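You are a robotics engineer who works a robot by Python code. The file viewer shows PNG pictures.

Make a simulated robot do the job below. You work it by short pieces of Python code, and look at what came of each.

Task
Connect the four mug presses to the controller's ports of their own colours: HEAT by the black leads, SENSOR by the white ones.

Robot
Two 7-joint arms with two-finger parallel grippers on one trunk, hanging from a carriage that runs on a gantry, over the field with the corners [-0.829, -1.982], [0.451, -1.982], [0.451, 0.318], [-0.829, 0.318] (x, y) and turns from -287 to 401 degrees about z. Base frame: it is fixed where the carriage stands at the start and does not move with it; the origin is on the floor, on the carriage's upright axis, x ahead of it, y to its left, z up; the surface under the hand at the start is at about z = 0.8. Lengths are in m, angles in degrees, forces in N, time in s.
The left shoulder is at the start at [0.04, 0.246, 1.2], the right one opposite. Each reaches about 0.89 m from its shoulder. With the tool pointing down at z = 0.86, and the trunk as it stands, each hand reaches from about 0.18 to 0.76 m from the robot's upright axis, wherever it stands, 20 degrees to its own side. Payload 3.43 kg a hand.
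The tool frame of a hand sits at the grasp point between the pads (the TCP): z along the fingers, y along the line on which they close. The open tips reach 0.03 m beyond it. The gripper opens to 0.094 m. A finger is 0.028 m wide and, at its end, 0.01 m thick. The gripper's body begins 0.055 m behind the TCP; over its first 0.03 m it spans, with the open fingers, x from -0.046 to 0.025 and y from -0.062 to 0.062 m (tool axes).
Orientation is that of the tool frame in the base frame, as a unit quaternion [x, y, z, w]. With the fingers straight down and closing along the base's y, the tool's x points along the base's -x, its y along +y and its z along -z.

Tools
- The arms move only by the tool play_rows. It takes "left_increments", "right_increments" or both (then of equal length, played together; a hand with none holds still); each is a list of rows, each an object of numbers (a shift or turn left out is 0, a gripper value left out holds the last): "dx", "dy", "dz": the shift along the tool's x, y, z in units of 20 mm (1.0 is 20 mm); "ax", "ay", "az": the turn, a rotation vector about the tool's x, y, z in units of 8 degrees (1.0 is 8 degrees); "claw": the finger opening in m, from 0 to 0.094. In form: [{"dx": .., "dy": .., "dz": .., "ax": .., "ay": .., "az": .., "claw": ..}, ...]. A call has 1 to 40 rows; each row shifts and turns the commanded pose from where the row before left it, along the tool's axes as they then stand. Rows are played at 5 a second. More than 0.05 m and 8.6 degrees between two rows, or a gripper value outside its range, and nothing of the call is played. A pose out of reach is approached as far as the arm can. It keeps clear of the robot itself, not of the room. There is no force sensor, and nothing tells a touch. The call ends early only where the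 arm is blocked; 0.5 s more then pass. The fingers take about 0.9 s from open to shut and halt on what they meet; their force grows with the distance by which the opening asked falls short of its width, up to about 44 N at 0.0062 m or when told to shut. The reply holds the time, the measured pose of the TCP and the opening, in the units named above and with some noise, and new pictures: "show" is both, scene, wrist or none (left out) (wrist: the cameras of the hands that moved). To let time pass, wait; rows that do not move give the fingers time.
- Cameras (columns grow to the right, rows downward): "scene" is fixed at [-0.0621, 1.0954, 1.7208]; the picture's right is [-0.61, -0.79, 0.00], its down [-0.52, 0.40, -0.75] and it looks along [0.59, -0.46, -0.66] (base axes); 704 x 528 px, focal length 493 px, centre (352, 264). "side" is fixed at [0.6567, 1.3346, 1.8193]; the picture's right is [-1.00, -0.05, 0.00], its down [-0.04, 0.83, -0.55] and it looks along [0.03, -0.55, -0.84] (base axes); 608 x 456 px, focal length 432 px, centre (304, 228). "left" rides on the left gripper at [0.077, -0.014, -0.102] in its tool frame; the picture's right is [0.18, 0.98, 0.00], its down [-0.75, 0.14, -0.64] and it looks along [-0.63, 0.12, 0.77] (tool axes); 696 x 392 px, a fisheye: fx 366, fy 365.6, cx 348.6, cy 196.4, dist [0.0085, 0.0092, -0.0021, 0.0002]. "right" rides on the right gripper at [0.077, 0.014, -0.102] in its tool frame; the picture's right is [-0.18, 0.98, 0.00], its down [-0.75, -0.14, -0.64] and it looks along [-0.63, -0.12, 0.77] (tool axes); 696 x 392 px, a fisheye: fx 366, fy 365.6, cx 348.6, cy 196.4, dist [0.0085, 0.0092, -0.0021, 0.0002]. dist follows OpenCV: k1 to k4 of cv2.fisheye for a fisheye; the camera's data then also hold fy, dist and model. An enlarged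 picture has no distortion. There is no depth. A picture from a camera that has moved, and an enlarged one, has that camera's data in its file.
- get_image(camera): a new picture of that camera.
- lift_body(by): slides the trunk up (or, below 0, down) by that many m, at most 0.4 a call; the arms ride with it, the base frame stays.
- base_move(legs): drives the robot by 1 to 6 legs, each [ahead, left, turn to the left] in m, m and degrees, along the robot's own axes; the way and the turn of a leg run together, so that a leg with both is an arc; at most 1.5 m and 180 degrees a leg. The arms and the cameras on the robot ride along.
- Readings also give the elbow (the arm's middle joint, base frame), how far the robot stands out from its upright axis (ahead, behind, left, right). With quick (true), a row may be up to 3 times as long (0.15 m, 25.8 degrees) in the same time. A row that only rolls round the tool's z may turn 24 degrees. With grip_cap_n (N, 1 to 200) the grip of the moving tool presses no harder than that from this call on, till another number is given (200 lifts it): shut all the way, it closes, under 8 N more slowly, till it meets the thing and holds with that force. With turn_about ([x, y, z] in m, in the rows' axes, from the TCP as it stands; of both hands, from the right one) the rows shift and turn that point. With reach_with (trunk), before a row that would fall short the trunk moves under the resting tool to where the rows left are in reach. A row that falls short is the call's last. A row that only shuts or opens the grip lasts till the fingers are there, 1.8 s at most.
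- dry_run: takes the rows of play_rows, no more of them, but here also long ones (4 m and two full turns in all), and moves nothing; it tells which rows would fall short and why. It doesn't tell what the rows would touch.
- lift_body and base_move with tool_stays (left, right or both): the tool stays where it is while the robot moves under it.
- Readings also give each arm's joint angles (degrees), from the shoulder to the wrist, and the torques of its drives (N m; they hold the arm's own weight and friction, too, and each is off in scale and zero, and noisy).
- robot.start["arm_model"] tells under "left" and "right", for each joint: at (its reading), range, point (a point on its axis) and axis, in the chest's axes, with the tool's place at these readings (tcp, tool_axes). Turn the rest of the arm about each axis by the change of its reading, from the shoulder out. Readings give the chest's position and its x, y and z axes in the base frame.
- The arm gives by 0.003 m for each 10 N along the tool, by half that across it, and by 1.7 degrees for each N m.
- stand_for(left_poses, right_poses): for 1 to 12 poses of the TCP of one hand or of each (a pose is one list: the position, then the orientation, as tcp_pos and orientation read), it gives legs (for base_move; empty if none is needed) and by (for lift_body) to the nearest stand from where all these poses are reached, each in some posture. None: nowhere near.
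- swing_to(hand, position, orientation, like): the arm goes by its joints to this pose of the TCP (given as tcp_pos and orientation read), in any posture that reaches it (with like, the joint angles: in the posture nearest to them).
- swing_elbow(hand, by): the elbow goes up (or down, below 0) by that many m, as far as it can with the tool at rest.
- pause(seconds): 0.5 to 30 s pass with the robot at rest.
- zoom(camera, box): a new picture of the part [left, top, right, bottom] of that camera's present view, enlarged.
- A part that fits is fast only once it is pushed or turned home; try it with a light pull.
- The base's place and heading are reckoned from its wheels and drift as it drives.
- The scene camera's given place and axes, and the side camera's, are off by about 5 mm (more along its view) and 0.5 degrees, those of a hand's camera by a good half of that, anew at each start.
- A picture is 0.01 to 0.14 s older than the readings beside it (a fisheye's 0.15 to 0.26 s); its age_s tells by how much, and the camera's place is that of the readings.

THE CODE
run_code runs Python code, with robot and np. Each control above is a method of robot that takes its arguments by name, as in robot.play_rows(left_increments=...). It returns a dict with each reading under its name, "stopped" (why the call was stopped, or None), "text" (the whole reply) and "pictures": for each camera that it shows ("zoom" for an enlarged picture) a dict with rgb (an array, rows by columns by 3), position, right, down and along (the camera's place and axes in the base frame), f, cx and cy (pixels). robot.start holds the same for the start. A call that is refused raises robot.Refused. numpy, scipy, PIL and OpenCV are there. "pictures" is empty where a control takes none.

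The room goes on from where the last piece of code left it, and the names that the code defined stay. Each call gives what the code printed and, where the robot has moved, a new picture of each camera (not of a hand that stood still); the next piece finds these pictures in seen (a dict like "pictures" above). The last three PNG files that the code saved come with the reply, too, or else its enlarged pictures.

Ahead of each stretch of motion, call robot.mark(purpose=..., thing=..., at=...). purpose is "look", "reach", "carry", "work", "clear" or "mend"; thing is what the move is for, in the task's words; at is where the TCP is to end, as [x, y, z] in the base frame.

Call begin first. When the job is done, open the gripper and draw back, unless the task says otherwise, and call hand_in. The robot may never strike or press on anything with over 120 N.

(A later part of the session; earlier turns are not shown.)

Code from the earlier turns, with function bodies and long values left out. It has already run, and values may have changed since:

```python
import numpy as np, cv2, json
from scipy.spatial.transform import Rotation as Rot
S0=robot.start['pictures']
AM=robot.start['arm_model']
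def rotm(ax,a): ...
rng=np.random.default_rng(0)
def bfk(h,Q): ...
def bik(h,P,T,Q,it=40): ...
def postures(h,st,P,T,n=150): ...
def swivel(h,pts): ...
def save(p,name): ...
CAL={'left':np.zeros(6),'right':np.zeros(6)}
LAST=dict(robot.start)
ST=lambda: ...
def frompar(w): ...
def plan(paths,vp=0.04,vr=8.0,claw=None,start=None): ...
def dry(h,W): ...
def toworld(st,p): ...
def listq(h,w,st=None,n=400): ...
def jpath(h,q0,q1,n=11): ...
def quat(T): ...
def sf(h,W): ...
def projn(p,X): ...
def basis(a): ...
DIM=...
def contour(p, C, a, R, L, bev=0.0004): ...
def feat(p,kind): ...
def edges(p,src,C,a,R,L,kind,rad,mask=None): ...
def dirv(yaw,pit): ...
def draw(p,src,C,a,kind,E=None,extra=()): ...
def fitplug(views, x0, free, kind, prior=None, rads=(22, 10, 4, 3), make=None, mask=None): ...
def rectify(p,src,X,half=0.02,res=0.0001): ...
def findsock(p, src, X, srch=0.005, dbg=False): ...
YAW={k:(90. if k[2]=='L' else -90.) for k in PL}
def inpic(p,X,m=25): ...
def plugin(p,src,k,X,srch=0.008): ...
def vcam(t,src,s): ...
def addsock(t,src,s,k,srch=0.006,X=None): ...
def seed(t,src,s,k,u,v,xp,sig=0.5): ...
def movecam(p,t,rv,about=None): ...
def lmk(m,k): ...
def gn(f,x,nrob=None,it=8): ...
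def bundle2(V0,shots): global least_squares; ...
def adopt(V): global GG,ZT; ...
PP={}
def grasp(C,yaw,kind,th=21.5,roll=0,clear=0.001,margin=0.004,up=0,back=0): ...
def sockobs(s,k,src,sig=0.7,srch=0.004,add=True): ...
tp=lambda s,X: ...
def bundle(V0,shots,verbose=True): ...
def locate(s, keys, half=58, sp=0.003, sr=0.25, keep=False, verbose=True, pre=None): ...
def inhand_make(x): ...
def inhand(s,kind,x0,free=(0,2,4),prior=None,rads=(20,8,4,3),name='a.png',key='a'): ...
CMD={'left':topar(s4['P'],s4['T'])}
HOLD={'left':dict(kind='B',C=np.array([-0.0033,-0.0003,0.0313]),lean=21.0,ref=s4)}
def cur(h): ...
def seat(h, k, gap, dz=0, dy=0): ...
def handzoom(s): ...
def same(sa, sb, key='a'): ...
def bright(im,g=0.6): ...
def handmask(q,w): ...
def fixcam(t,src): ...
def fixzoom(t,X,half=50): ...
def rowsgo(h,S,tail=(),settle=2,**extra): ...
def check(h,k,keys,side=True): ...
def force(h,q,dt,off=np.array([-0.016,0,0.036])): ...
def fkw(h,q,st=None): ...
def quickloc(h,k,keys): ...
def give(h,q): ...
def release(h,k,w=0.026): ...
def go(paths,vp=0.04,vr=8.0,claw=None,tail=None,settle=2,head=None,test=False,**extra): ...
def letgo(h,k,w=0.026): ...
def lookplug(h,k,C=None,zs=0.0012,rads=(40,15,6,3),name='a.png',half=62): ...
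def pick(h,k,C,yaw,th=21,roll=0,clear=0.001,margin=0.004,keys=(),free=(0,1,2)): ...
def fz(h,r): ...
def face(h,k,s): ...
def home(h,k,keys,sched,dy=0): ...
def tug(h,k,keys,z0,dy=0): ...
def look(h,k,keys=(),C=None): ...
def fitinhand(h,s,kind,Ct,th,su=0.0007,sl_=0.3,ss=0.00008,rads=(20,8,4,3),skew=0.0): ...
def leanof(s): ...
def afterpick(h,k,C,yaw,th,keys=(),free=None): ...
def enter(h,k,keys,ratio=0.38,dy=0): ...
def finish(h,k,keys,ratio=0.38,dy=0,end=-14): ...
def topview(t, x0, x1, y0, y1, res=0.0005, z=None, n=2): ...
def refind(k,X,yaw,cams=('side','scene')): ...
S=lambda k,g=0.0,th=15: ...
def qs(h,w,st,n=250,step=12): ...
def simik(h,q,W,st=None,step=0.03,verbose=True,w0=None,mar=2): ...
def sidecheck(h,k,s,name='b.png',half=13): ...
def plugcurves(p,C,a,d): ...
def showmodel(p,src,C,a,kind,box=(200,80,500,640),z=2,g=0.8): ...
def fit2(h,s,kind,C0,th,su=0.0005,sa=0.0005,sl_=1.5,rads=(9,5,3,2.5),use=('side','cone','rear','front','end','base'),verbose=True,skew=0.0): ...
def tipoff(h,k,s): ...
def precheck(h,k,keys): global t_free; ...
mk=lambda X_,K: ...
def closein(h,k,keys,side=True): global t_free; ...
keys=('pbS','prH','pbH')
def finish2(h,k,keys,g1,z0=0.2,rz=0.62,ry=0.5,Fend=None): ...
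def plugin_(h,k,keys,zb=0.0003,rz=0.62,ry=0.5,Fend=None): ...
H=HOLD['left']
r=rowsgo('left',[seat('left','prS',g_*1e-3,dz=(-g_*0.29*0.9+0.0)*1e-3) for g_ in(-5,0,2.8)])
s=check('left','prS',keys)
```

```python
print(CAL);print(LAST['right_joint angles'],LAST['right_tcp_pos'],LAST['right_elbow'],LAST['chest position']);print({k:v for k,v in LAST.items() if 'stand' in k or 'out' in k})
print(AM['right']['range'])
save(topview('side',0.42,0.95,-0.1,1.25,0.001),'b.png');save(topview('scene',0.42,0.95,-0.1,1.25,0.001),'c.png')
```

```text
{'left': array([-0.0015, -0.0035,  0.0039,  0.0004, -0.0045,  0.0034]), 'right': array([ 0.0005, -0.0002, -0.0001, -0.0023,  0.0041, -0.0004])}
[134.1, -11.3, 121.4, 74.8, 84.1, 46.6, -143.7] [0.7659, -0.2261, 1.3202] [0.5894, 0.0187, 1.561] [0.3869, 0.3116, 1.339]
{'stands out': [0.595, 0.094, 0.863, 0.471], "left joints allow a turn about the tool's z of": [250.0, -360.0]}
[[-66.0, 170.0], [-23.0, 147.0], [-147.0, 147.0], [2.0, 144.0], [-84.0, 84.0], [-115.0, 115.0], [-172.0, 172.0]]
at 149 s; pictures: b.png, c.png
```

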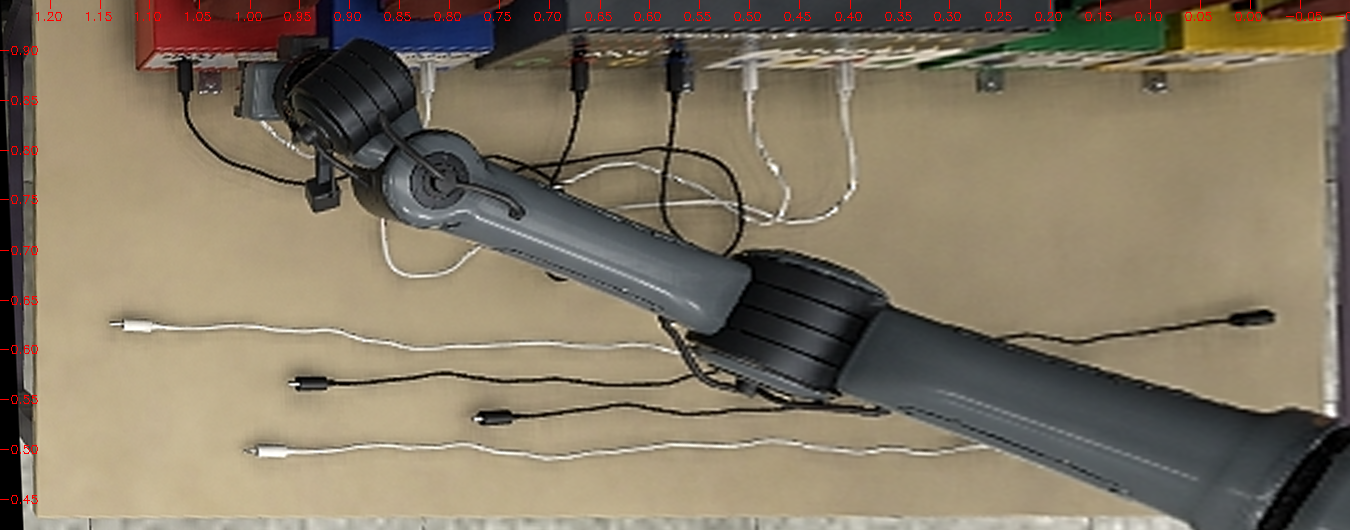

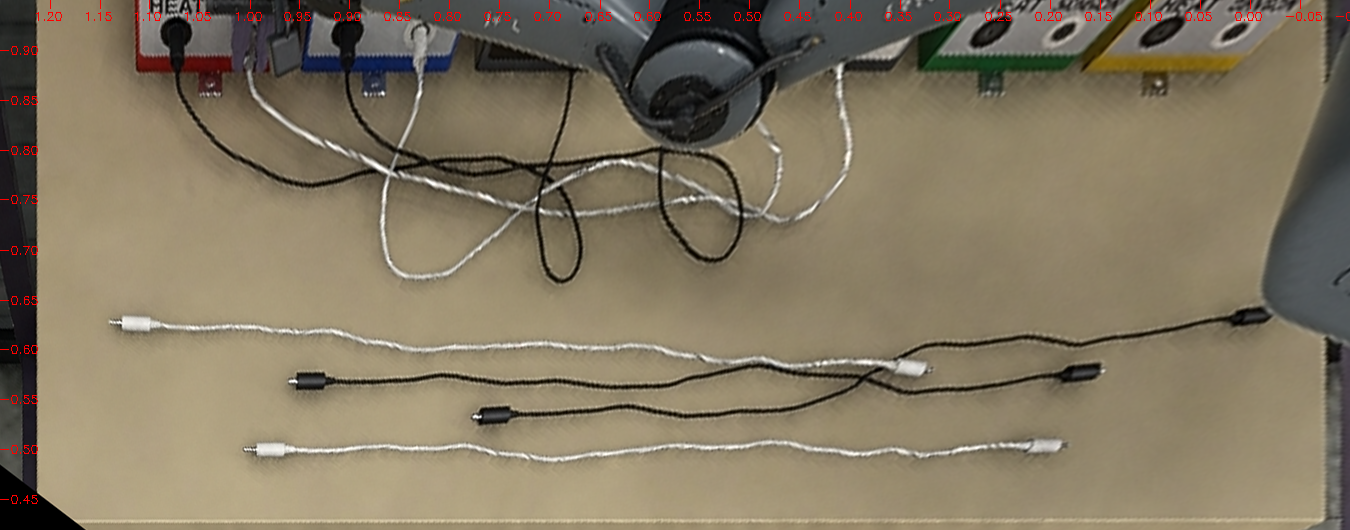

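```python
import time
JOBS=[('W3','cgS','pgS'),('B4','cyH','pyH'),('B3','cgH','pgH'),('W4','cyS','pyS')]
def rep2(h,st,w):
    P,T=frompar(np.r_[w,np.zeros(6-len(w))]);Q,mar,pts=postures(h,st,P,T,250);sw=swivel(h,pts) if len(Q) else np.array([]);s=''
    for lo in range(-45,150,15):
        k=np.where((sw>=lo)&(sw<lo+15))[0]
        if len(k):
            j=k[np.argmax(mar[k])];s+=' %3d(%4d)'%(mar[j],Q[j,6]) if mar[j]>0 else ' '*10
        else:s+=' '*10
    print(h[0],np.round(w[:2],2),'%4d'%w[3],'\t',s)
print('\t\t\t',''.join('%10d'%v for v in range(-45,150,15)))
for z in(1.338,1.43):
    st=ST()[:3]+(z,);print(st)
    for l,c,p in JOBS:
        rep2('left',st,grasp(PP[l+'L'],YAW[l+'L'],l[0],21));rep2('left',st,S(c,0,21))
    for l,c,p in JOBS:
        rep2('right',st,grasp(PP[l+'R'],YAW[l+'R'],l[0],15));rep2('right',st,S(p,0,15))
```

```text
-45       -30       -15         0        15        30        45        60        75        90       105       120       135
(0.3859, 0.3113, -20.1, 1.338)
l [0.62 1.1 ]   86 	   38( -48)  42( -40)  47( -19)  44(   2)  44(  35)  44(  57)  35(  78)  26(  93)  20( 103)  11( 123)  12( 130)   6( 139)          
l [0.85 0.39]    0 	              3( -65)            13( -20)  30(  -1)             0( 144)   6( 152)  12( 159)  10( 161)   2( 169)                    
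l [0.53 0.74]   93 	    3( -49)                                                               6(  91)   3( 101)                                        
l [0.85 0.65]    0 	    2(-115)   6(-105)  11(  26)   0(  58)   5(  68)  10(  76)  19(  85)  24(  90)  29(  96)  24( 109)  23( 112)  27( 119)   9( 128)
l [0.57 0.93]   90 	   26( -67)  25( -60)  19( -40)  13(  -6)  16(  72)  20(  92)  25( 106)  21( 111)  12( 122)   1( 134)             5( 159)   2( 166)
l [0.85 0.74]    0 	             14(-100)                       0(  57)   8(  64)  14(  70)  23(  78)  26(  80)  14(  90)   4(  97)  34( 111)  34( 112)
l [0.5  0.97]   90 	   26( -67)  29( -59)  24( -36)  19(   2)  18(  59)  19(  78)  23(  94)  21(  96)  10( 109)                       1( 147)          
l [0.85 0.48]    0 	             10( -64)  20( -38)  26(  59)  26(  69)  12(  94)  13( 120)  19( 130)  25( 139)  26( 141)  20( 151)  14( 157)          
r [0.58 0.36]  -97 	                        0( 171)   4( 151)   3( 139)                                                                                
r [0.85 0.22]    0 	              1( -43)  11( -11)  17(  56)  18(  85)  16(  93)  11( 106)  13( 122)  16( 131)  20( 137)  21( 143)  17( 152)   4( 167)
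r [0.63 0.01]  -83 	                       11( 140)  17( 116)  17(  99)  17(  82)  11(  58)                       2(-125)  14(-119)  16(-117)   5(-112)
r [0.85 0.13]    0 	              4( -57)  16(  -8)  21(  59)  22(  68)   9(  96)  10( 107)  14( 117)  18( 124)  21( 128)  31( 140)  25( 144)  11( 154)
r [0.57 0.18]  -84 	                        5( 158)   9( 140)   9( 132)   7( 112)   1(  98)                                12( -81)             2( -76)
r [0.85 0.29]    0 	                        6(  -1)  12(  49)  12(  85)  13( 104)  14( 116)  14( 126)  14( 127)  13( 136)  10( 147)   7( 155)          
r [0.5  0.22]  -90 	                        5( 163)   6( 149)   6( 146)   2( 126)                                 2( -64)   4( -63)                    
r [0.85 0.06]    0 	              8( -60)  18(   0)  23(  52)  21(  58)  10(  79)  11( 100)  15( 108)  20( 117)  27( 125)  31( 132)  25( 136)   9( 147)
(0.3859, 0.3113, -20.1, 1.43)
l [0.62 1.1 ]   86 	   35( -27)  43( -11)  45(  -1)  46(  16)  46(  29)  43(  55)  43(  58)  35(  78)  33(  85)  27( 103)  25( 113)  20( 136)  19( 140)
l [0.85 0.39]    0 	    0( -37)  13( -18)  20(  -7)  33(  20)  42(  53)  43(  83)  44( 108)  45( 111)  41( 126)  30( 141)  18( 153)   5( 166)          
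l [0.53 0.74]   93 	    4( -34)                                                     1(  63)  11(  81)  10(  88)   5( 103)   0( 125)                    
l [0.85 0.65]    0 	              3( -31)  12(  -3)  21(  16)  30(  32)  41(  46)  39(  56)  37(  63)  37(  86)  42(  97)  42(  98)  42( 109)  25( 120)
l [0.57 0.93]   90 	   25( -45)  22( -34)  18( -17)  14(   6)  15(  45)  17(  56)  24(  84)  25(  86)  18( 103)  10( 118)   2( 135)                    
l [0.85 0.74]    0 	    9( -91)  11( -37)  18(  -7)  25(  13)  32(  26)  33(  41)  35(  50)  36(  53)  31(  67)  28(  81)  31(  95)  49( 105)  49( 107)
l [0.5  0.97]   90 	   18( -45)  24( -29)  25( -22)  20(   0)  18(  24)  19(  57)  23(  75)  24(  81)  17(  92)   9( 105)                              
l [0.85 0.48]    0 	              8( -22)  18(  -2)  27(  17)  39(  48)  39(  63)  40(  85)  40( 102)  40( 110)  40( 120)  39( 132)  24( 144)   4( 156)
r [0.58 0.36]  -97 	                        2(  82)  18( 144)   9(-142)                                                                                
r [0.85 0.22]    0 	              3( -16)  11(   8)  16(  32)  20(  60)  22(  80)  22(  95)  22(  96)  21( 111)  20( 122)  17( 133)   9( 152)   5( 158)
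r [0.63 0.01]  -83 	    5(   1)  11(   8)  13(  26)  24(  45)  33(  58)  32( 134)   0( 171)  11(-159)  15(-149)  20(-140)  23(-135)  16(-129)   4(-121)
r [0.85 0.13]    0 	              8( -24)  16(   2)  23(  31)  27(  51)  31(  73)  33(  87)  33(  89)  33( 111)  33( 114)  30( 124)  22( 136)   6( 150)
r [0.57 0.18]  -84 	    0(  21)                                23( 135)                                 5(-106)  11(-102)  14( -99)   2( -90)          
r [0.85 0.29]    0 	                        4(   8)  10(  40)  12(  57)  13(  80)  13(  83)  12( 100)  11( 110)   9( 121)   6( 135)   2( 145)          
r [0.5  0.22]  -90 	                                 20( 149)  20( 137)                                 0( -87)  11( -80)   1( -74)                    
r [0.85 0.06]    0 	    1( -52)  10( -29)  12( -22)  25(  27)  29(  41)  35(  65)  36(  68)  32(  81)  33( 100)  38( 115)  34( 120)  23( 129)   8( 140)
at 149 s; pictures: none, as the robot has not moved
```

```python
import os;print(os.cpu_count())
print(np.round(AM['left']['point'],3),np.round(AM['right']['point'],3))
```

```text
2
[[ 0.04   0.173  0.   ]
 [ 0.04   0.246  0.   ]
 [ 0.018  0.32   0.067]
 [-0.005  0.492  0.231]
 [ 0.264  0.401  0.207]
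 [ 0.293  0.447  0.151]
 [ 0.293  0.447  0.096]] [[ 0.04  -0.173  0.   ]
 [ 0.04  -0.246  0.   ]
 [ 0.112 -0.226  0.069]
 [ 0.294 -0.205  0.223]
 [ 0.495 -0.407  0.224]
 [ 0.541 -0.374  0.17 ]
 [ 0.541 -0.374  0.115]]
at 149 s; pictures: none, as the robot has not moved
```

```python
def btar(STs,w):
    P,T=frompar(np.r_[w,np.zeros(6-len(w))]);Rz=Rot.from_euler('z',STs[:,2:3],degrees=True).as_matrix()
    return np.einsum('nji,nj->ni',Rz,P-STs[:,[0,1,3]]),Rz.transpose(0,2,1)@T
def bsim(h,STs,Q,W,step=0.04,rs=10):
    rg=np.array(AM[h]['range']);Q=Q.copy();W=[np.r_[w,np.zeros(6-len(w))] for w in W];prev=W[0];mm=np.full(len(Q),999.);out=[];M=[];ez=np.full(len(Q),9.)
    for w in W:
        n=int(max(np.linalg.norm(w[:3]-prev[:3])/step,np.abs(w[3:]-prev[3:]).max()/rs))+1;m1=np.full(len(Q),999.)
        for u in np.linspace(0,1,n+1)[1:]:
            P,T=btar(STs,prev*(1-u)+w*u)
            for it in range(2):
                p,t,J,pts=bfk(h,Q);e=np.concatenate([P-p,0.2*Rot.from_matrix(T@t.transpose(0,2,1)).as_rotvec()],1)
                dq=np.degrees(np.einsum('nji,nj->ni',J,np.linalg.solve(J@J.transpose(0,2,1)+1e-4*np.eye(6),e[...,None])[...,0]));Q+=dq*np.minimum(1,30/np.maximum(np.abs(dq).max(1,keepdims=True),1e-9))
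            m1=np.minimum(m1,np.minimum(Q-rg[:,0],rg[:,1]-Q).min(1)-1000*np.maximum(np.linalg.norm(e,axis=1)-0.004,0));ez=np.minimum(ez,pts[:,3,2]+STs[:,3])
        prev=w;out.append(Q.copy());M.append(m1)
    return np.stack(out,1),np.stack(M,1),ez
def jobW(h,j):
    l,c,p=JOBS[j];k=l+('L' if h=='left' else 'R');th=21 if h=='left' else 15;g=grasp(PP[k],YAW[k],l[0],th);e=S(c if h=='left' else p,0,th)
    m=(g+e)/2;m[2]=0.94
    return [g+[0,0,0.07,0,0,0],g,g+[0,0,0.07,0,0,0],m,e+[-0.06,0,0.02,0,0,0],e+[0.01,0,0,0,0,0],e+[-0.03,0,0.06,0,0,0]]
def starts(h,STs,w,n=40):
    rg=np.array(AM[h]['range']);Sx=np.repeat(STs,n,0);P,T=btar(Sx,w);lo=rg[:,0].copy();hi=rg[:,1].copy();hi[0]=110;hi[1]=100
    Q,e,mar,pts=bik(h,P,T,rng.uniform(lo,hi,(len(Sx),7)),24);ok=(e<1e-3)&(mar>2);return np.repeat(np.arange(len(STs)),n)[ok],Q[ok]
STs=np.array([[x,y,a,z] for x in(0.15,0.22,0.29,0.36) for y in(0.315,) for a in(-15,0,15,30) for z in(1.30,1.37,1.44,1.5)])
t0=time.time();sc=np.full((len(STs),2,4),-99.)
for hi_,h in enumerate(('left','right')):
    for j in range(4):
        W=jobW(h,j);I,Q=starts(h,STs,W[0],50);o,M,ez=bsim(h,STs[I],Q,W);np.maximum.at(sc[:,hi_,j],I,M.min(1))
print(time.time()-t0)
for i in np.argsort(-sc.min((1,2)))[:25]:print(STs[i],np.round(sc[i,0]),np.round(sc[i,1]))
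```

```text
14.946163654327393
[0.36  0.315 0.    1.5  ] [13. 27. 37. 29.] [17. 34. 24. 17.]
[0.29  0.315 0.    1.44 ] [19. 29. 32. 36.] [10. 23. 14. 12.]
[  0.36    0.315 -15.      1.44 ] [28. 14. 24. 19.] [ 8. 23. 13. 10.]
[0.36  0.315 0.    1.44 ] [35. 21. 28. 26.] [ 8. 25. 14. 12.]
[ 0.36   0.315 15.     1.44 ] [22. 28. 31. 34.] [ 7. 22. 16. 13.]
[  0.36    0.315 -15.      1.5  ] [14. 17. 29. 23.] [14. 29. -5. 21.]
[0.22  0.315 0.    1.44 ] [-7. 26. 23. 32.] [ 6. 22. -0. 12.]
[ 0.36   0.315 15.     1.5  ] [-9. 38. 36. 31.] [17. 28. 25. 19.]
[ 0.36   0.315 15.     1.37 ] [22. 17. 17. 24.] [-10.  10.   5.   3.]
[0.29  0.315 0.    1.5  ] [-14.  37.  35.  37.] [16. 32.  5. 21.]
[ 0.29   0.315 15.     1.37 ] [17. 16. 25. 20.] [-15.  15.   4.   3.]
[ 0.36   0.315 30.     1.44 ] [-3. 23. 19. 17.] [  4.  13.  18. -16.]
[ 0.29   0.315 15.     1.44 ] [-19.  26.  24.  24.] [ 8. 26. 15. 14.]
[  0.29    0.315 -15.      1.5  ] [-19.  23.  33.  29.] [-19.   3. -38.   5.]
[  0.22    0.315 -15.      1.37 ] [26. 20. 26. 25.] [-11.  -2. -40. -44.]
[  0.29    0.315 -15.      1.44 ] [27. 23. 27. 29.] [ -2.  18. -44.  12.]
[0.15  0.315 0.    1.3  ] [14.  3. 16. 15.] [-36.   2. -58. -41.]
[  0.22    0.315 -15.      1.44 ] [18. 30. 33. 36.] [-45. -27. -66. -17.]
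[ 0.36   0.315 30.     1.37 ] [10. 17. 21. 15.] [-11.   5.   6. -77.]
[ 0.15   0.315 30.     1.5  ] [-99. -99. -99. -99.] [19. 32. 20. 23.]
[  0.15    0.315 -15.      1.5  ] [-99.  16. -16.  -2.] [-99. -99. -99. -99.]
[  0.15    0.315 -15.      1.3  ] [17.  5. 17. 14.] [-99. -43. -99. -73.]
[  0.15    0.315 -15.      1.44 ] [-99.  27.  15.  36.] [-99. -87. -99. -72.]
[  0.15    0.315 -15.      1.37 ] [ 4. 16. 27. 25.] [-99. -50. -99. -53.]
[ 0.15   0.315 15.     1.3  ] [-99.  -2. -28. -10.] [-15.   1. -99. -99.]
at 149 s; pictures: none, as the robot has not moved
```

```python
def chainW(h):
    W=[]
    for j in range(4):
        w=jobW(h,j)
        if j:m=(W[-1]+w[0])/2;m[2]=0.94;W.append(m)
        W+=w
    return W
STs=np.array([[x,y,a,z] for x in(0.33,0.3859,0.43) for y in(0.3113,) for a in(-20.1,-10,0,10) for z in(1.44,1.48,1.52)])
t0=time.time();sc=np.full((len(STs),2,5),-99.);BEST={}
for hi_,h in enumerate(('left','right')):
    for j in range(5):
        W=jobW(h,j) if j<4 else chainW(h);I,Q=starts(h,STs,W[0],90);o,M,ez=bsim(h,STs[I],Q,W);m=M.min(1);np.maximum.at(sc[:,hi_,j],I,m)
        for i in range(len(STs)):
            k=np.where(I==i)[0]
            if len(k):b=k[np.argmax(m[k])];BEST[h,j,i]=(o[b],M[b],ez[b])
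print(time.time()-t0)
for i in np.argsort(-sc[:,:,:4].min((1,2))):print(i,STs[i],np.round(sc[i,0]),np.round(sc[i,1]))
```

```text
28.03121829032898
32 [0.43   0.3113 0.     1.52  ] [16. 20. 33. 27. 10.] [20. 35. 25. 22.  4.]
29 [  0.43     0.3113 -10.       1.52  ] [18. 15. 26. 16. -0.] [17. 37. 22. 21. 16.]
16 [  0.3859   0.3113 -10.       1.48  ] [24. 16. 29. 23. 12.] [15. 30. 20. 18. 14.]
17 [  0.3859   0.3113 -10.       1.52  ] [17. 19. 31. 25. 14.] [16. 36. 15. 24. 13.]
35 [ 0.43    0.3113 10.      1.52  ] [14. 29. 41. 33. 14.] [18. 28. 26. 20. 14.]
22 [ 0.3859  0.3113 10.      1.48  ] [17. 31. 38. 35. 12.] [13. 28. 21. 13. 11.]
7 [0.33   0.3113 0.     1.48  ] [13. 29. 37. 36. 11.] [15. 30. 20. 18. 15.]
31 [0.43   0.3113 0.     1.48  ] [30. 18. 32. 25. 12.] [13. 28. 20. 17. 12.]
19 [0.3859 0.3113 0.     1.48  ] [24. 23. 34. 29. 19.] [13. 32. 20. 18. 12.]
34 [ 0.43    0.3113 10.      1.48  ] [26. 25. 36. 30. 19.] [12. 22. 20. 12. 10.]
28 [  0.43     0.3113 -10.       1.48  ] [26. 11. 25. 18.  8.] [14. 32. 20. 16. 13.]
3 [  0.33     0.3113 -10.       1.44  ] [33. 20. 27. 26. 15.] [10. 22. 14. 11.  9.]
6 [0.33   0.3113 0.     1.44  ] [31. 26. 29. 31. 24.] [ 9. 24. 14. 12.  8.]
15 [  0.3859   0.3113 -10.       1.44  ] [27. 15. 25. 18.  1.] [ 8. 24. 14. 12.  4.]
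12 [  0.3859   0.3113 -20.1      1.44  ] [21.  8. 23. 17. -4.] [ 9. 23. 11. 12.  9.]
9 [ 0.33    0.3113 10.      1.44  ] [15. 29. 32. 35. 16.] [ 8. 26. 15. 13.  7.]
26 [  0.43     0.3113 -20.1      1.52  ] [ 8.  8. 21. 15.  3.] [16. 32. 10. 24. 10.]
27 [  0.43     0.3113 -10.       1.44  ] [20.  9. 23. 14. -3.] [ 8. 25. 14. 11.  6.]
18 [0.3859 0.3113 0.     1.44  ] [32. 19. 27. 23. 13.] [ 8. 25. 14. 11.  6.]
21 [ 0.3859  0.3113 10.      1.44  ] [32. 25. 27. 30. 23.] [ 7. 21. 15.  8.  6.]
30 [0.43   0.3113 0.     1.44  ] [26. 16. 24. 18. -1.] [ 7. 21. 14.  9.  5.]
13 [  0.3859   0.3113 -20.1      1.48  ] [17.  9. 24. 11.  5.] [16. 28.  6. 18.  5.]
25 [  0.43     0.3113 -20.1      1.48  ] [20.  5. 20. 10.  4.] [15. 30. 15. 18. 14.]
4 [  0.33     0.3113 -10.       1.48  ] [10. 20. 34. 28.  7.] [15. 28.  2. 18.  2.]
20 [0.3859 0.3113 0.     1.52  ] [-1. 26. 37. 29. -0.] [19. 37. 26. 24. 15.]
33 [ 0.43    0.3113 10.      1.44  ] [31. 21. 30. 24. 15.] [  6.  17.  15.  -6. -23.]
8 [0.33   0.3113 0.     1.52  ] [-8. 32. 42. 36. -8.] [16. 36. 15. 24.  6.]
23 [ 0.3859  0.3113 10.      1.52  ] [ -9.  35.  45.  36. -10.] [20. 32. 27. 23. 18.]
14 [  0.3859   0.3113 -20.1      1.52  ] [-7. 10. 23. 17. -8.] [  7.  23. -10.  24. -10.]
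0 [  0.33     0.3113 -20.1      1.44  ] [29. 13. 25. 22.  7.] [  8.  20. -12.  12. -12.]
1 [  0.33     0.3113 -20.1      1.48  ] [14. 15. 27. 23.  9.] [ -5.   9. -13.  15. -13.]
5 [  0.33     0.3113 -10.       1.52  ] [-15.  26.  36.  26. -13.] [ 5. 23. -3. 24. -2.]
10 [ 0.33    0.3113 10.      1.48  ] [-16.  35.  37.  34.  -4.] [14. 32. 21. 19. 13.]
2 [  0.33     0.3113 -20.1      1.52  ] [-19.  18.  27.  25. -23.] [-21.   4. -39.  11. -68.]
24 [  0.43     0.3113 -20.1      1.44  ] [ 15. -77.  20.  11.  -4.] [ 8. 24. 14. 12.  8.]
11 [ 0.33    0.3113 10.      1.52  ] [-99.  37.  22.  29. -99.] [20. 38. 27. 23. 18.]
at 149 s; pictures: none, as the robot has not moved
```

```python
st2=(0.3859,0.3113,0.0,1.48);A=np.array([st2])
for h in('left','right'):
    W=chainW(h);I,Q=starts(h,A,W[0],400);o,M,ez=bsim(h,A[I],Q,W);sw=swivel(h,bfk(h,Q)[3]);od=np.argsort(sw);last=-999
    for b in od:
        if sw[b]-last>6:
            last=sw[b];print(h,int(sw[b]),np.round(Q[b]),'job margins',[int(M[b,max(0,8*j-1):8*j+7].min()) for j in range(4)],'elbow z %.2f'%ez[b],'sw at seats',np.round(swivel(h,bfk(h,o[b,[5,13,21,29]])[3])))
    b=np.argmax(M.min(1))
    for i in range(len(W)):
        if i%8 in(1,5):print('    ',np.round(W[i][:4],2),np.round(o[b,i]),'elbow',np.round(toworld(st2,bfk(h,o[b,i:i+1])[3][0,3]),2))
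```

```text
left -116 [  59.   37.  140.   51.   32.   -6. -100.] job margins [-36, -30, -6, -24] elbow z 1.26 sw at seats [-148. -115. -104. -136.]
left -107 [ 56.  35. 132.  50.  35. -10. -92.] job margins [-35, -36, -9, -28] elbow z 1.25 sw at seats [-138. -105.  -94. -128.]
left -98 [ 52.  32. 125.  49.  38. -15. -84.] job margins [-39, -40, -12, -31] elbow z 1.23 sw at seats [-130.  -97.  -86. -120.]
left -88 [ 48.  29. 117.  48.  40. -20. -76.] job margins [-40, -42, -13, -33] elbow z 1.22 sw at seats [-125.  -91.  -79. -115.]
left -81 [ 45.  28. 112.  48.  41. -24. -69.] job margins [-41, -43, -13, -33] elbow z 1.21 sw at seats [-122.  -87.  -75. -112.]
left -73 [ 42.  26. 106.  48.  41. -28. -63.] job margins [-42, -44, -14, -34] elbow z 1.20 sw at seats [-117.  -82.  -69. -107.]
left -66 [ 39.  25. 101.  48.  41. -32. -57.] job margins [-42, -44, -14, -34] elbow z 1.19 sw at seats [-113.  -76.  -64. -103.]
left -57 [ 35.  24.  95.  48.  40. -36. -49.] job margins [-42, -44, -12, -34] elbow z 1.18 sw at seats [-105.  -67.  -55.  -96.]
left -51 [ 33.  23.  90.  49.  39. -40. -44.] job margins [-41, -44, -11, -33] elbow z 1.17 sw at seats [-99. -60. -48. -90.]
left -44 [ 30.  22.  86.  49.  38. -43. -38.] job margins [-39, -42, -8, -31] elbow z 1.16 sw at seats [-93. -52. -42. -83.]
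left -38 [ 27.  21.  82.  50.  36. -46. -32.] job margins [-36, -40, -5, -28] elbow z 1.16 sw at seats [-85. -44. -36. -76.]
left -30 [ 24.  21.  78.  51.  33. -49. -24.] job margins [-30, -35, -1, -23] elbow z 1.15 sw at seats [-74. -34. -28. -64.]
left -23 [ 20.  21.  74.  52.  29. -52. -17.] job margins [-21, -26, 2, -15] elbow z 1.14 sw at seats [-62. -26. -22. -52.]
left -16 [ 17.  21.  70.  53.  24. -55.  -9.] job margins [-8, -11, 7, -2] elbow z 1.14 sw at seats [-46. -16. -14. -34.]
left -9 [ 14.  21.  67.  54.  20. -57.  -1.] job margins [2, 1, 12, 4] elbow z 1.14 sw at seats [-32.  -7.  -5. -18.]
left -2 [ 11.  22.  64.  54.  14. -58.   7.] job margins [10, 9, 16, 10] elbow z 1.14 sw at seats [-18.   3.   4.  -3.]
left 4 [  7.  23.  61.  55.   8. -59.  17.] job margins [17, 9, 21, 15] elbow z 1.14 sw at seats [-6. 11. 13.  7.]
left 10 [  5.  24.  58.  55.   2. -60.  26.] job margins [22, 19, 23, 18] elbow z 1.14 sw at seats [ 3. 16. 19. 13.]
left 18 [  1.  26.  55.  55.  -6. -59.  37.] job margins [24, 17, 26, 22] elbow z 1.14 sw at seats [13. 22. 26. 19.]
left 26 [ -1.  29.  51.  55. -13. -58.  47.] job margins [23, 15, 29, 27] elbow z 1.15 sw at seats [20. 28. 33. 24.]
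left 35 [ -4.  32.  47.  54. -20. -56.  59.] job margins [21, 14, 33, 28] elbow z 1.15 sw at seats [26. 35. 42. 30.]
left 41 [ -6.  34.  44.  53. -25. -55.  66.] job margins [20, 13, 34, 27] elbow z 1.16 sw at seats [29. 39. 47. 33.]
left 47 [ -7.  37.  40.  52. -29. -52.  73.] job margins [19, 13, 34, 25] elbow z 1.16 sw at seats [32. 43. 51. 36.]
left 56 [ -9.  41.  35.  51. -33. -49.  83.] job margins [18, 13, 31, 22] elbow z 1.16 sw at seats [36. 48. 57. 40.]
left 63 [-10.  43.  31.  50. -36. -46.  89.] job margins [17, 13, 30, 20] elbow z 1.17 sw at seats [38. 51. 61. 42.]
left 69 [-11.  46.  26.  49. -38. -43.  95.] job margins [16, 13, 29, 18] elbow z 1.17 sw at seats [41. 54. 64. 44.]
left 76 [-11.  48.  21.  49. -39. -40. 101.] job margins [15, 13, 27, 15] elbow z 1.17 sw at seats [43. 57. 66. 46.]
left 82 [-11.  51.  16.  48. -40. -36. 106.] job margins [12, 14, 26, 13] elbow z 1.17 sw at seats [45. 59. 69. 48.]
left 88 [-11.  54.  11.  48. -41. -33. 111.] job margins [7, 14, 25, 11] elbow z 1.18 sw at seats [46. 61. 71. 49.]
left 95 [-11.  56.   5.  48. -41. -30. 117.] job margins [2, 14, 24, 8] elbow z 1.18 sw at seats [48. 63. 73. 51.]
left 104 [-10.  60.  -5.  48. -41. -25. 124.] job margins [1, 15, 22, 1] elbow z 1.18 sw at seats [50. 65. 76. 53.]
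left 114 [ -7.  64. -17.  48. -40. -19. 133.] job margins [7, 16, 16, -6] elbow z 1.19 sw at seats [53. 68. 78. 55.]
left 120 [ -4.  66. -26.  49. -39. -16. 138.] job margins [7, 17, 10, -25] elbow z 1.19 sw at seats [55. 69. 79. 55.]
left 126 [ -0.  69. -35.  49. -37. -13. 144.] job margins [7, 18, 4, -11] elbow z 1.19 sw at seats [56. 71. 80. 55.]
left 133 [  6.  71. -49.  50. -35.  -9. 150.] job margins [2, 11, -1, -11] elbow z 1.20 sw at seats [60. 73. 82. 56.]
left 140 [ 15.  73. -64.  51. -32.  -6. 156.] job margins [-8, -7, -6, -8] elbow z 1.20 sw at seats [67. 78. 86. 59.]
left 148 [ 26.  74. -83.  52. -29.  -3. 164.] job margins [-14, -29, -10, -8] elbow z 1.23 sw at seats [79. 90. 98. 72.]
left 154 [ 37.  74. -99.  53. -26.  -1. 169.] job margins [-11, -38, -13, -10] elbow z 1.27 sw at seats [ 91. 105. 113.  91.]
     [ 0.62  1.1   0.83 86.8 ] [ 11.  32.  53.  28.   1. -42.  29.] elbow [0.5  0.76 1.21]
     [0.86 0.39 0.87 0.  ] [  6.   2. -32.  74.  13. -60.  20.] elbow [0.49 0.55 1.15]
     [ 0.53  0.74  0.83 93.6 ] [-36.  -0.  13. 100.  27. -59.  60.] elbow [0.25 0.56 1.19]
     [0.86 0.65 0.87 0.  ] [ -1.  11.   6.  79. -22. -56.  17.] elbow [0.45 0.62 1.15]
     [ 0.57  0.93  0.83 90.7 ] [-17.   5.  44.  81.   1. -58.  50.] elbow [0.35 0.61 1.15]
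     [0.86 0.74 0.87 0.  ] [  3.  14.  18.  71. -31. -53.  13.] elbow [0.47 0.65 1.16]
     [ 0.5   0.97  0.83 90.  ] [-19.   5.  56.  78.  -9. -53.  47.] elbow [0.33 0.61 1.16]
     [0.86 0.48 0.87 0.  ] [  2.   9. -21.  80.  -2. -59.  25.] elbow [0.47 0.6  1.14]
right -9 [  -3.  -10.  -42.   77.  -80. -109. -138.] job margins [-126, -114, -135, -131] elbow z 1.15 sw at seats [-12. -15.  77. 116.]
right -2 [  -1.   -3.  -52.   84.  -53. -104. -158.] job margins [-69, -78, -67, -145] elbow z 1.14 sw at seats [81. 83. 77. 13.]
right 4 [   2.    3.  -67.   89.   -5. -101.  168.] job margins [2, 2, -26, -131] elbow z 1.14 sw at seats [55. 63. 72. -0.]
right 11 [   8.    3.  -81.   86.   37. -102.  139.] job margins [11, 29, 20, 17] elbow z 1.14 sw at seats [24. 26. 27. 24.]
right 18 [  15.   -2.  -93.   78.   75. -108.  111.] job margins [-23, 5, -59, -99] elbow z 1.14 sw at seats [ -4.  -5. -11.  79.]
right 91 [  52.  -14. -117.   76.  -81.  -28.  -73.] job margins [-21, -28, -20, -37] elbow z 1.23 sw at seats [139. 145. 134. 146.]
right 101 [  58.  -17. -125.   78.  -76.  -20.  -69.] job margins [-11, -17, -10, -24] elbow z 1.25 sw at seats [151. 158. 146. 162.]
right 107 [  61.  -20. -129.   79.  -72.  -16.  -66.] job margins [-14, -20, -16, -26] elbow z 1.26 sw at seats [158. 166. 154. 171.]
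     [  0.58   0.36   0.83 -97.  ] [  3.  -1. -72.  73.  26. -89. 143.] elbow [0.45 0.1  1.14]
     [0.86 0.22 0.87 0.  ] [ 17.  12. -42.  72. -23. -63.  63.] elbow [0.55 0.02 1.17]
     [  0.63   0.01   0.83 -83.3 ] [-23.  25. -23.  99.   5. -73. 109.] elbow [ 0.33 -0.07  1.18]
     [0.86 0.13 0.87 0.  ] [ 12.  19. -31.  76. -30. -60.  59.] elbow [ 0.52 -0.03  1.17]
     [  0.57   0.18   0.83 -84.2 ] [ -5.  26. -64.  97.  11. -84. 140.] elbow [ 0.41 -0.06  1.16]
     [0.86 0.29 0.87 0.  ] [ 25.   6. -53.  64. -26. -62.  76.] elbow [0.59 0.05 1.18]
     [  0.5    0.22   0.83 -90.2 ] [ -3.  25. -77.  97.  11. -86. 157.] elbow [ 0.42 -0.05  1.16]
     [0.86 0.06 0.87 0.  ] [ 10.  23. -23.  76. -36. -56.  58.] elbow [ 0.51 -0.06  1.17]
at 149 s; pictures: none, as the robot has not moved
```

```python
def jp2(h,q0,q1,st,n=13,pr=True):
    Q=np.array(q0)[None]*(1-np.linspace(0,1,n)[:,None])+np.array(q1)[None]*np.linspace(0,1,n)[:,None];P,T,J,pts=bfk(h,Q);Pw=np.array([toworld(st,p) for p in P])
    a=Pw[-1]-Pw[0];t=np.clip((Pw-Pw[0])@a/(a@a),0,1);d=np.linalg.norm(Pw-Pw[0]-t[:,None]*a,axis=1)
    if pr:
        for i in range(n):print('   ',np.round(Pw[i],2),'dev %.2f'%d[i],'tool z',np.round(rotm([0,0,1],np.radians(st[2]))@T[i][:,2],2),'elbow',np.round(toworld(st,pts[i,3]),2),'wrist',np.round(toworld(st,pts[i,5]),2))
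    return d.max(),Pw
qr0=np.array(LAST['right_joint angles'])
W=chainW('right');I,Q=starts('right',A,W[0],1500);o,M,ez=bsim('right',A[I],Q,W);sw=swivel('right',bfk('right',Q)[3]);od=np.argsort(sw);last=-99
for b in od:
    if 3<sw[b]<18 and sw[b]-last>0.7:last=sw[b];print(round(sw[b],1),np.round(Q[b]),[int(M[b,max(0,8*j-1):8*j+7].min()) for j in range(4)])
b=np.argmax(M.min(1));qr1=Q[b];jp2('right',qr0,qr1,st2)
ql=np.array(LAST['left_joint angles']);print('left swivel now',swivel('left',bfk('left',ql[None])[3]))
c=cur('left');q,e=simik('left',ql,[c+[-0.03,0,0.04,0,0,0]]);w0=fkw('left',q[-1],st2);print(w0)
q,e=simik('left',q[-1],jobW('left',0),st=st2);print(swivel('left',bfk('left',q)[3]))
```

```text
4.6 [   2.    3.  -66.   89.   -7. -101.  170.] [1, -3, -31, -144]
5.3 [   2.    4.  -68.   89.   -2. -101.  166.] [5, 10, -17, -131]
6.1 [   3.    4.  -70.   89.    3. -101.  163.] [9, 23, -4, -40]
6.8 [   4.    4.  -71.   89.    8. -101.  159.] [12, 28, 5, -21]
7.7 [   5.    4.  -73.   89.   15. -101.  155.] [13, 29, 14, -6]
8.5 [   5.    4.  -75.   88.   19. -101.  151.] [13, 29, 20, 2]
9.2 [   6.    4.  -76.   88.   24. -102.  148.] [13, 29, 20, 10]
10.0 [   7.    4.  -78.   87.   30. -102.  144.] [13, 29, 20, 16]
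10.7 [   7.    3.  -80.   87.   34. -102.  141.] [12, 29, 20, 17]
11.5 [   8.    3.  -81.   86.   39. -102.  137.] [11, 29, 19, 16]
12.3 [   9.    3.  -83.   85.   44. -103.  134.] [10, 29, 19, 14]
13.6 [  10.    2.  -86.   84.   52. -104.  128.] [7, 29, 14, 6]
14.4 [  11.    1.  -87.   83.   57. -104.  125.] [4, 28, 10, -7]
15.2 [  12.    0.  -88.   82.   61. -105.  122.] [2, 27, 0, -96]
15.9 [  13.   -0.  -89.   81.   65. -105.  119.] [0, 23, -18, -96]
17.5 [  14.   -1.  -92.   79.   71. -107.  114.] [-12, 11, -40, -69]
    [ 0.93 -0.06  1.46] dev 0.00 tool z [-0. -0. -1.] elbow [0.68 0.11 1.7 ] wrist [ 0.93 -0.06  1.65]
    [ 0.93 -0.16  1.43] dev 0.11 tool z [ 0.07 -0.16 -0.99] elbow [0.71 0.09 1.66] wrist [ 0.91 -0.14  1.62]
    [ 0.92 -0.26  1.43] dev 0.20 tool z [ 0.11 -0.39 -0.91] elbow [0.74 0.09 1.61] wrist [ 0.9  -0.19  1.61]
    [ 0.91 -0.33  1.47] dev 0.27 tool z [ 0.15 -0.64 -0.75] elbow [0.76 0.08 1.56] wrist [ 0.88 -0.21  1.61]
    [ 0.93 -0.36  1.53] dev 0.30 tool z [ 0.23 -0.83 -0.51] elbow [0.76 0.08 1.51] wrist [ 0.88 -0.2   1.63]
    [ 0.98 -0.33  1.58] dev 0.30 tool z [ 0.38 -0.89 -0.26] elbow [0.76 0.08 1.45] wrist [ 0.9  -0.16  1.63]
    [ 1.05 -0.25  1.6 ] dev 0.26 tool z [ 0.59 -0.8  -0.09] elbow [0.75 0.08 1.39] wrist [ 0.93 -0.1   1.62]
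    [ 1.11 -0.12  1.55] dev 0.22 tool z [ 0.8  -0.6  -0.08] elbow [0.73 0.08 1.34] wrist [ 0.96 -0.01  1.57]
    [1.15 0.02 1.44] dev 0.24 tool z [ 0.9  -0.35 -0.25] elbow [0.7  0.08 1.28] wrist [0.97 0.09 1.49]
    [1.11 0.16 1.28] dev 0.30 tool z [ 0.84 -0.15 -0.52] elbow [0.66 0.08 1.23] wrist [0.95 0.19 1.38]
    [0.99 0.27 1.11] dev 0.28 tool z [ 0.61 -0.05 -0.79] elbow [0.6  0.08 1.19] wrist [0.88 0.28 1.26]
    [0.81 0.34 0.98] dev 0.17 tool z [ 0.27 -0.09 -0.96] elbow [0.54 0.08 1.16] wrist [0.75 0.36 1.16]
    [0.58 0.36 0.9 ] dev 0.00 tool z [-0.03 -0.26 -0.97] elbow [0.47 0.07 1.14] wrist [0.59 0.4  1.09]
left swivel now [-7.1504]
   [0.82 1.01 0.91 0.07] [ 15.  28.  94.  71. -32. -94. -42.] elbow [0.64 0.68 1.06] err 0.000
[ 0.5551  1.1121  1.0483 20.1697 14.7845  0.0021]
   [ 0.62  1.1   0.9  86.8 ] [ 12.  22.  65.  54.  17. -57.   4.] elbow [0.5  0.71 1.18] err 0.000
   [ 0.62  1.1   0.83 86.8 ] [ 17.  30.  65.  26.  12. -40.   8.] elbow [0.52 0.75 1.22] err 0.000
   [ 0.62  1.1   0.9  86.8 ] [ 12.  22.  65.  54.  17. -57.   3.] elbow [0.5  0.71 1.18] err 0.000
   [ 0.74  0.75  0.94 43.4 ] [-11. -10.  25. 105.  27. -69. -11.] elbow [0.39 0.51 1.14] err 0.000
   [0.79 0.39 0.89 0.  ] [-10. -13. -20.  88.  38. -55. -21.] elbow [0.4  0.47 1.15] err 0.000
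   [0.86 0.39 0.87 0.  ] [  2. -15. -13.  72.  31. -52. -17.] elbow [0.47 0.46 1.16] err 0.000
   [0.82 0.39 0.93 0.  ] [ -5. -11. -23.  90.  45. -62. -24.] elbow [0.43 0.48 1.15] err 0.000
[ -5.907  -12.2786  -6.3558  -4.4331 -24.29   -23.1122 -18.4946]
at 149 s; pictures: none, as the robot has not moved
```

```python
print(fkw('right',qr0,st2))
# sign and post from the two fixed cameras
def tri2(a,b):
    ps=[fixcam('scene',S0['scene']),fixcam('side',S0['side'])];Am=np.zeros((3,3));bm=np.zeros(3)
    for p,uv in zip(ps,(a,b)):
        d=p['along']+p['right']*(uv[0]-p['cx'])/p['f']+p['down']*(uv[1]-p['cy'])/p['f'];d/=np.linalg.norm(d);M_=np.eye(3)-np.outer(d,d);Am+=M_;bm+=M_@p['position']
    return np.linalg.solve(Am,bm)
def onx(t,uv,x):
    p=fixcam(t,S0[t]);d=p['along']+p['right']*(uv[0]-p['cx'])/p['f']+p['down']*(uv[1]-p['cy'])/p['f'];return p['position']+d*(x-p['position'][0])/d[0]
print('post foot left',tri2((52,305),(103,412)))
for uv in((421,11),(419,40),(0,105),(0,150)):print(uv,onx('scene',uv,1.09))
rg=np.array(AM['right']['range']);res=[];Wr=chainW('right');t0=time.time()
for it in range(260):
    w=np.r_[rng.uniform(0.5,0.8),rng.uniform(-0.25,0.3),rng.uniform(0.98,1.25),rng.uniform(-100,30),15,0]
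    I,Q=starts('right',A,w,14)
    for q in Q:
        d,Pw=jp2('right',qr0,q,st2,25,False);L_=np.linalg.norm(np.diff(Pw,axis=0),axis=1).sum()+np.linalg.norm(w[:3]-Wr[0][:3])
        cl=min(np.hypot(np.maximum(1.07-Pw[:,0],0),np.maximum(Pw[:,2]-1.36,0)).min(),np.hypot(np.maximum(0.89-Pw[:,0],0),np.maximum(Pw[:,2]-1.10,0)).min())
        if d<0.2 and cl>0.1:res.append((L_,d,cl,w,q))
print(len(res),time.time()-t0);res.sort(key=lambda a:a[0]);out=[]
for L_,d,cl,w,q in res[:120]:
    o,M,ez=bsim('right',A,q[None],[w]+Wr[:2]);sw=swivel('right',bfk('right',o[0,1:2])[3])[0];out.append((L_,d,cl,w,q,sw,M.min()))
for L_,d,cl,w,q,sw,m in out:
    if m>-5:print('L %.2f dev %.2f cl %.2f'%(L_,d,cl),np.round(w[:4],2),np.round(q),'sw at pick %.1f margin %.0f'%(sw,m))
```

```text
[ 0.9267 -0.0625  1.4624  0.1037 -0.0004 -0.0581]
post foot left [1.0962 1.1728 0.8144]
(421, 11) [ 1.09   -0.0434  1.3193]
(419, 40) [ 1.09   -0.0458  1.2362]
(0, 105) [1.09   1.0804 1.3217]
(0, 150) [1.09   1.1162 1.2362]
24 12.790243148803711
at 149 s; pictures: none, as the robot has not moved
```

```python
Rz2=np.eye(3);o2=np.array([st2[0],st2[1],st2[3]])
w1=Wr[0]+[0,0,0.03,0,0,0]
I,Q=starts('right',A,w1,1500);o,M,ez=bsim('right',A[I],Q,[w1]+Wr);sw=swivel('right',bfk('right',o[:,1])[3]);k=np.argmin(np.abs(sw-10.3)+100*(M.min(1)<0));qr1=Q[k];print(qr1,M[k].min(),w1)
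def segs(h,Qa,Qb,n=13):
    u=np.linspace(0,1,n)[None,:,None];Q=Qa[:,None]*(1-u)+Qb[:,None]*u;N=len(Q);P,T,J,pts=bfk(h,Q.reshape(-1,7));P=P.reshape(N,n,3)+o2;pts=pts.reshape(N,n,7,3)+o2;T=T.reshape(N,n,3,3)
    a=P[:,-1]-P[:,0];t=np.clip(np.einsum('nkj,nj->nk',P-P[:,:1],a)/((a*a).sum(1)[:,None]+1e-9),0,1);d=np.linalg.norm(P-P[:,:1]-t[...,None]*a[:,None],axis=2).max(1)
    sink=np.minimum(P[:,0,2],P[:,-1,2])-P[...,2].min(1);L_=np.linalg.norm(np.diff(P,axis=1),axis=2).sum(1)
    X=np.concatenate([P,pts[:,:,5],pts[:,:,4],(pts[:,:,4]+pts[:,:,3])/2],1)
    cl=np.minimum(np.hypot(np.maximum(1.07-X[...,0],0),np.maximum(X[...,2]-1.34,0)),np.hypot(np.maximum(0.89-X[...,0],0),np.maximum(X[...,2]-1.10,0))).min(1)
    Y=np.abs(X-o2-[0,0,0.3])-[0.14,0.2,0.45];ct=np.linalg.norm(np.maximum(Y,0),axis=2).min(1)
    rot=np.degrees(np.arccos(np.clip(-T[...,2,2],-1,1))).max(1)
    return L_,d,sink,cl,ct,rot,np.abs(Qb-Qa).max(1)
def cost(Qm):
    N=len(Qm);a=segs('right',np.tile(qr0,(N,1)),Qm);b=segs('right',Qm,np.tile(qr1,(N,1)));c=0
    for L_,d,sink,cl,ct,rot,dq in(a,b):c=c+L_+10*np.maximum(d-0.14,0)+10*np.maximum(sink-0.02,0)+10*np.maximum(0.16-cl,0)+10*np.maximum(0.12-ct,0)+0.002*rot+0.002*dq
    return c+0.05*np.maximum(4-np.minimum(Qm-rg[:,0],rg[:,1]-Qm).min(1),0),a,b
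for rep_ in range(2):
    Qm=rng.uniform(rg[:,0],rg[:,1],(1500,7));c,_,_=cost(Qm)
    for it in range(25):
        E=Qm[np.argsort(c)[:40]];Qm=np.vstack([E,E[rng.integers(0,40,300)]+rng.normal(size=(300,7))*(E.std(0)*0.7+0.5)]);c,a,b=cost(Qm)
    k=np.argmin(c);qm=Qm[k];print(round(c[k],3),np.round(qm),np.round([v[k] for v in a],2),np.round([v[k] for v in b],2),np.round(fkw('right',qm,st2),2))
jp2('right',qr0,qm,st2,7);jp2('right',qm,qr1,st2,7);
```

```text
[   9.2154    4.7989  -80.6603   92.7005   31.7796 -107.0812  144.4306] 7.918756616088345 [  0.5825   0.3555   0.9345 -97.      15.       0.    ]
2.508 [-55.  -2.  16. 140.  79. -45.  45.] [  0.84   0.14   0.     0.16   0.12  76.36 189.33] [ 0.79  0.14  0.    0.22  0.12 56.86 99.64] [   0.42   -0.23    1.12 -117.81   50.87   29.97]
2.532 [-54.  -2.  18. 138.  80. -51.  41.] [  0.85   0.15   0.     0.16   0.13  70.77 187.67] [  0.77   0.14   0.     0.22   0.13  51.35 103.43] [   0.42   -0.23    1.1  -120.45   46.62   24.58]
    [ 0.93 -0.06  1.46] dev 0.00 tool z [-0. -0. -1.] elbow [0.68 0.11 1.7 ] wrist [ 0.93 -0.06  1.65]
    [ 0.83 -0.16  1.25] dev 0.13 tool z [-0.3  -0.01 -0.96] elbow [0.76 0.09 1.55] wrist [ 0.89 -0.16  1.43]
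    [ 0.67 -0.25  1.14] dev 0.14 tool z [-0.52 -0.18 -0.83] elbow [0.75 0.08 1.37] wrist [ 0.77 -0.21  1.3 ]
    [ 0.54 -0.32  1.14] dev 0.13 tool z [-0.63 -0.48 -0.61] elbow [0.65 0.07 1.23] wrist [ 0.66 -0.23  1.26]
    [ 0.49 -0.35  1.17] dev 0.15 tool z [-0.52 -0.76 -0.38] elbow [0.5  0.07 1.15] wrist [ 0.59 -0.21  1.24]
    [ 0.48 -0.32  1.16] dev 0.11 tool z [-0.25 -0.9  -0.36] elbow [0.32 0.07 1.16] wrist [ 0.53 -0.15  1.22]
    [ 0.42 -0.23  1.1 ] dev 0.00 tool z [-0.12 -0.77 -0.62] elbow [0.17 0.07 1.25] wrist [ 0.44 -0.08  1.22]
    [ 0.42 -0.23  1.1 ] dev 0.00 tool z [-0.12 -0.77 -0.62] elbow [0.17 0.07 1.25] wrist [ 0.44 -0.08  1.22]
    [ 0.54 -0.11  1.  ] dev 0.10 tool z [ 0.1  -0.48 -0.87] elbow [0.22 0.07 1.21] wrist [ 0.52 -0.01  1.17]
    [0.63 0.05 0.96] dev 0.14 tool z [ 0.2  -0.14 -0.97] elbow [0.27 0.07 1.18] wrist [0.59 0.08 1.14]
    [0.67 0.2  0.96] dev 0.13 tool z [ 0.16  0.11 -0.98] elbow [0.32 0.07 1.16] wrist [0.64 0.18 1.14]
    [0.65 0.32 0.96] dev 0.08 tool z [ 0.03  0.18 -0.98] elbow [0.38 0.07 1.14] wrist [0.65 0.28 1.15]
    [0.61 0.37 0.96] dev 0.04 tool z [-0.07  0.04 -1.  ] elbow [0.43 0.07 1.14] wrist [0.63 0.36 1.15]
    [0.58 0.36 0.93] dev 0.00 tool z [-0.03 -0.26 -0.97] elbow [0.49 0.07 1.14] wrist [0.59 0.4  1.12]
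at 149 s; pictures: none, as the robot has not moved
```

```python
w0r=fkw('right',qr0,st2)
def browsim(h,q0,w0,Ws,n=14):
    N=len(Ws);Q=np.tile(q0,(N,1)).astype(float);mm=np.full(N,99.);rg=np.array(AM[h]['range'])
    for u in np.linspace(0,1,n+1)[1:]:
        PT=[frompar(w0*(1-u)+w*u) for w in Ws];P=np.array([p for p,t in PT])-o2;T=np.array([t for p,t in PT])
        for it in range(2):
            p,t,J,pts=bfk(h,Q);e=np.concatenate([P-p,0.2*Rot.from_matrix(T@t.transpose(0,2,1)).as_rotvec()],1)
            dq=np.degrees(np.einsum('nji,nj->ni',J,np.linalg.solve(J@J.transpose(0,2,1)+1e-4*np.eye(6),e[...,None])[...,0]));Q+=dq*np.minimum(1,30/np.maximum(np.abs(dq).max(1,keepdims=True),1e-9))
        mm=np.minimum(mm,np.minimum(Q-rg[:,0],rg[:,1]-Q).min(1)-1000*np.maximum(np.linalg.norm(e,axis=1)-0.004,0))
    return Q,mm
def cost2(Ws):
    Qm,mm=browsim('right',qr0,w0r,Ws);b=segs('right',Qm,np.tile(qr1,(len(Ws),1)));L_,d,sink,cl,ct,rot,dq=b
    c=np.linalg.norm(Ws[:,:3]-w0r[:3],axis=1)+L_+10*np.maximum(d-0.16,0)+10*np.maximum(sink-0.03,0)+10*np.maximum(0.13-cl,0)+10*np.maximum(0.10-ct,0)+0.002*rot+0.002*dq+0.05*np.maximum(-1-mm,0)+10*np.maximum(1.05-Ws[:,2],0)+0.001*np.abs(Ws[:,3:]).sum(1)
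    return c,Qm,mm,b
t0=time.time();Ws=rng.uniform([0.45,-0.4,1.05,-120,-40,-40],[0.9,0.3,1.5,120,40,40],(400,6));c,Qm,mm,b=cost2(Ws)
for it in range(12):
    E=Ws[np.argsort(c)[:20]];Ws=np.vstack([E,E[rng.integers(0,20,120)]+rng.normal(size=(120,6))*(E.std(0)*0.7)]);c,Qm,mm,b=cost2(Ws)
k=np.argmin(c);print(time.time()-t0,c[k],np.round(Ws[k],2),np.round(Qm[k]),mm[k],np.round([v[k] for v in b],2));jp2('right',Qm[k],qr1,st2,9);
save(robot.zoom(camera='scene',box=[470,0,704,280])['pictures']['zoom'],'a.png')
```

```text
4.4204559326171875 3.933621373359016 [  1.17  -0.2    1.17  -3.32  38.39 -34.61] [  84.   -2.  115.   39.   18.    9. -151.] 4.970363317414495 [  1.26   0.18   0.     0.     0.2   63.84 295.62]
    [ 1.17 -0.2   1.17] dev 0.00 tool z [ 0.59 -0.48 -0.64] elbow [0.76 0.05 1.43] wrist [ 1.05 -0.11  1.29]
    [ 1.13 -0.29  1.19] dev 0.10 tool z [ 0.62 -0.57 -0.53] elbow [0.75 0.04 1.39] wrist [ 1.01 -0.18  1.29]
    [ 1.13 -0.32  1.23] dev 0.14 tool z [ 0.69 -0.57 -0.45] elbow [0.74 0.04 1.35] wrist [ 0.99 -0.21  1.32]
    [ 1.14 -0.27  1.27] dev 0.12 tool z [ 0.75 -0.48 -0.45] elbow [0.72 0.04 1.31] wrist [ 1.   -0.17  1.35]
    [ 1.16 -0.15  1.26] dev 0.10 tool z [ 0.77 -0.35 -0.54] elbow [0.69 0.05 1.27] wrist [ 1.01 -0.08  1.36]
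    [1.13 0.02 1.19] dev 0.15 tool z [ 0.69 -0.22 -0.69] elbow [0.66 0.06 1.23] wrist [1.   0.06 1.32]
    [1.03 0.18 1.08] dev 0.18 tool z [ 0.5  -0.14 -0.85] elbow [0.61 0.06 1.19] wrist [0.93 0.21 1.25]
    [0.83 0.3  0.98] dev 0.14 tool z [ 0.24 -0.15 -0.96] elbow [0.55 0.07 1.16] wrist [0.79 0.33 1.17]
    [0.58 0.36 0.93] dev 0.00 tool z [-0.03 -0.26 -0.97] elbow [0.49 0.07 1.14] wrist [0.59 0.4  1.12]
at 149 s; pictures: a.png
```

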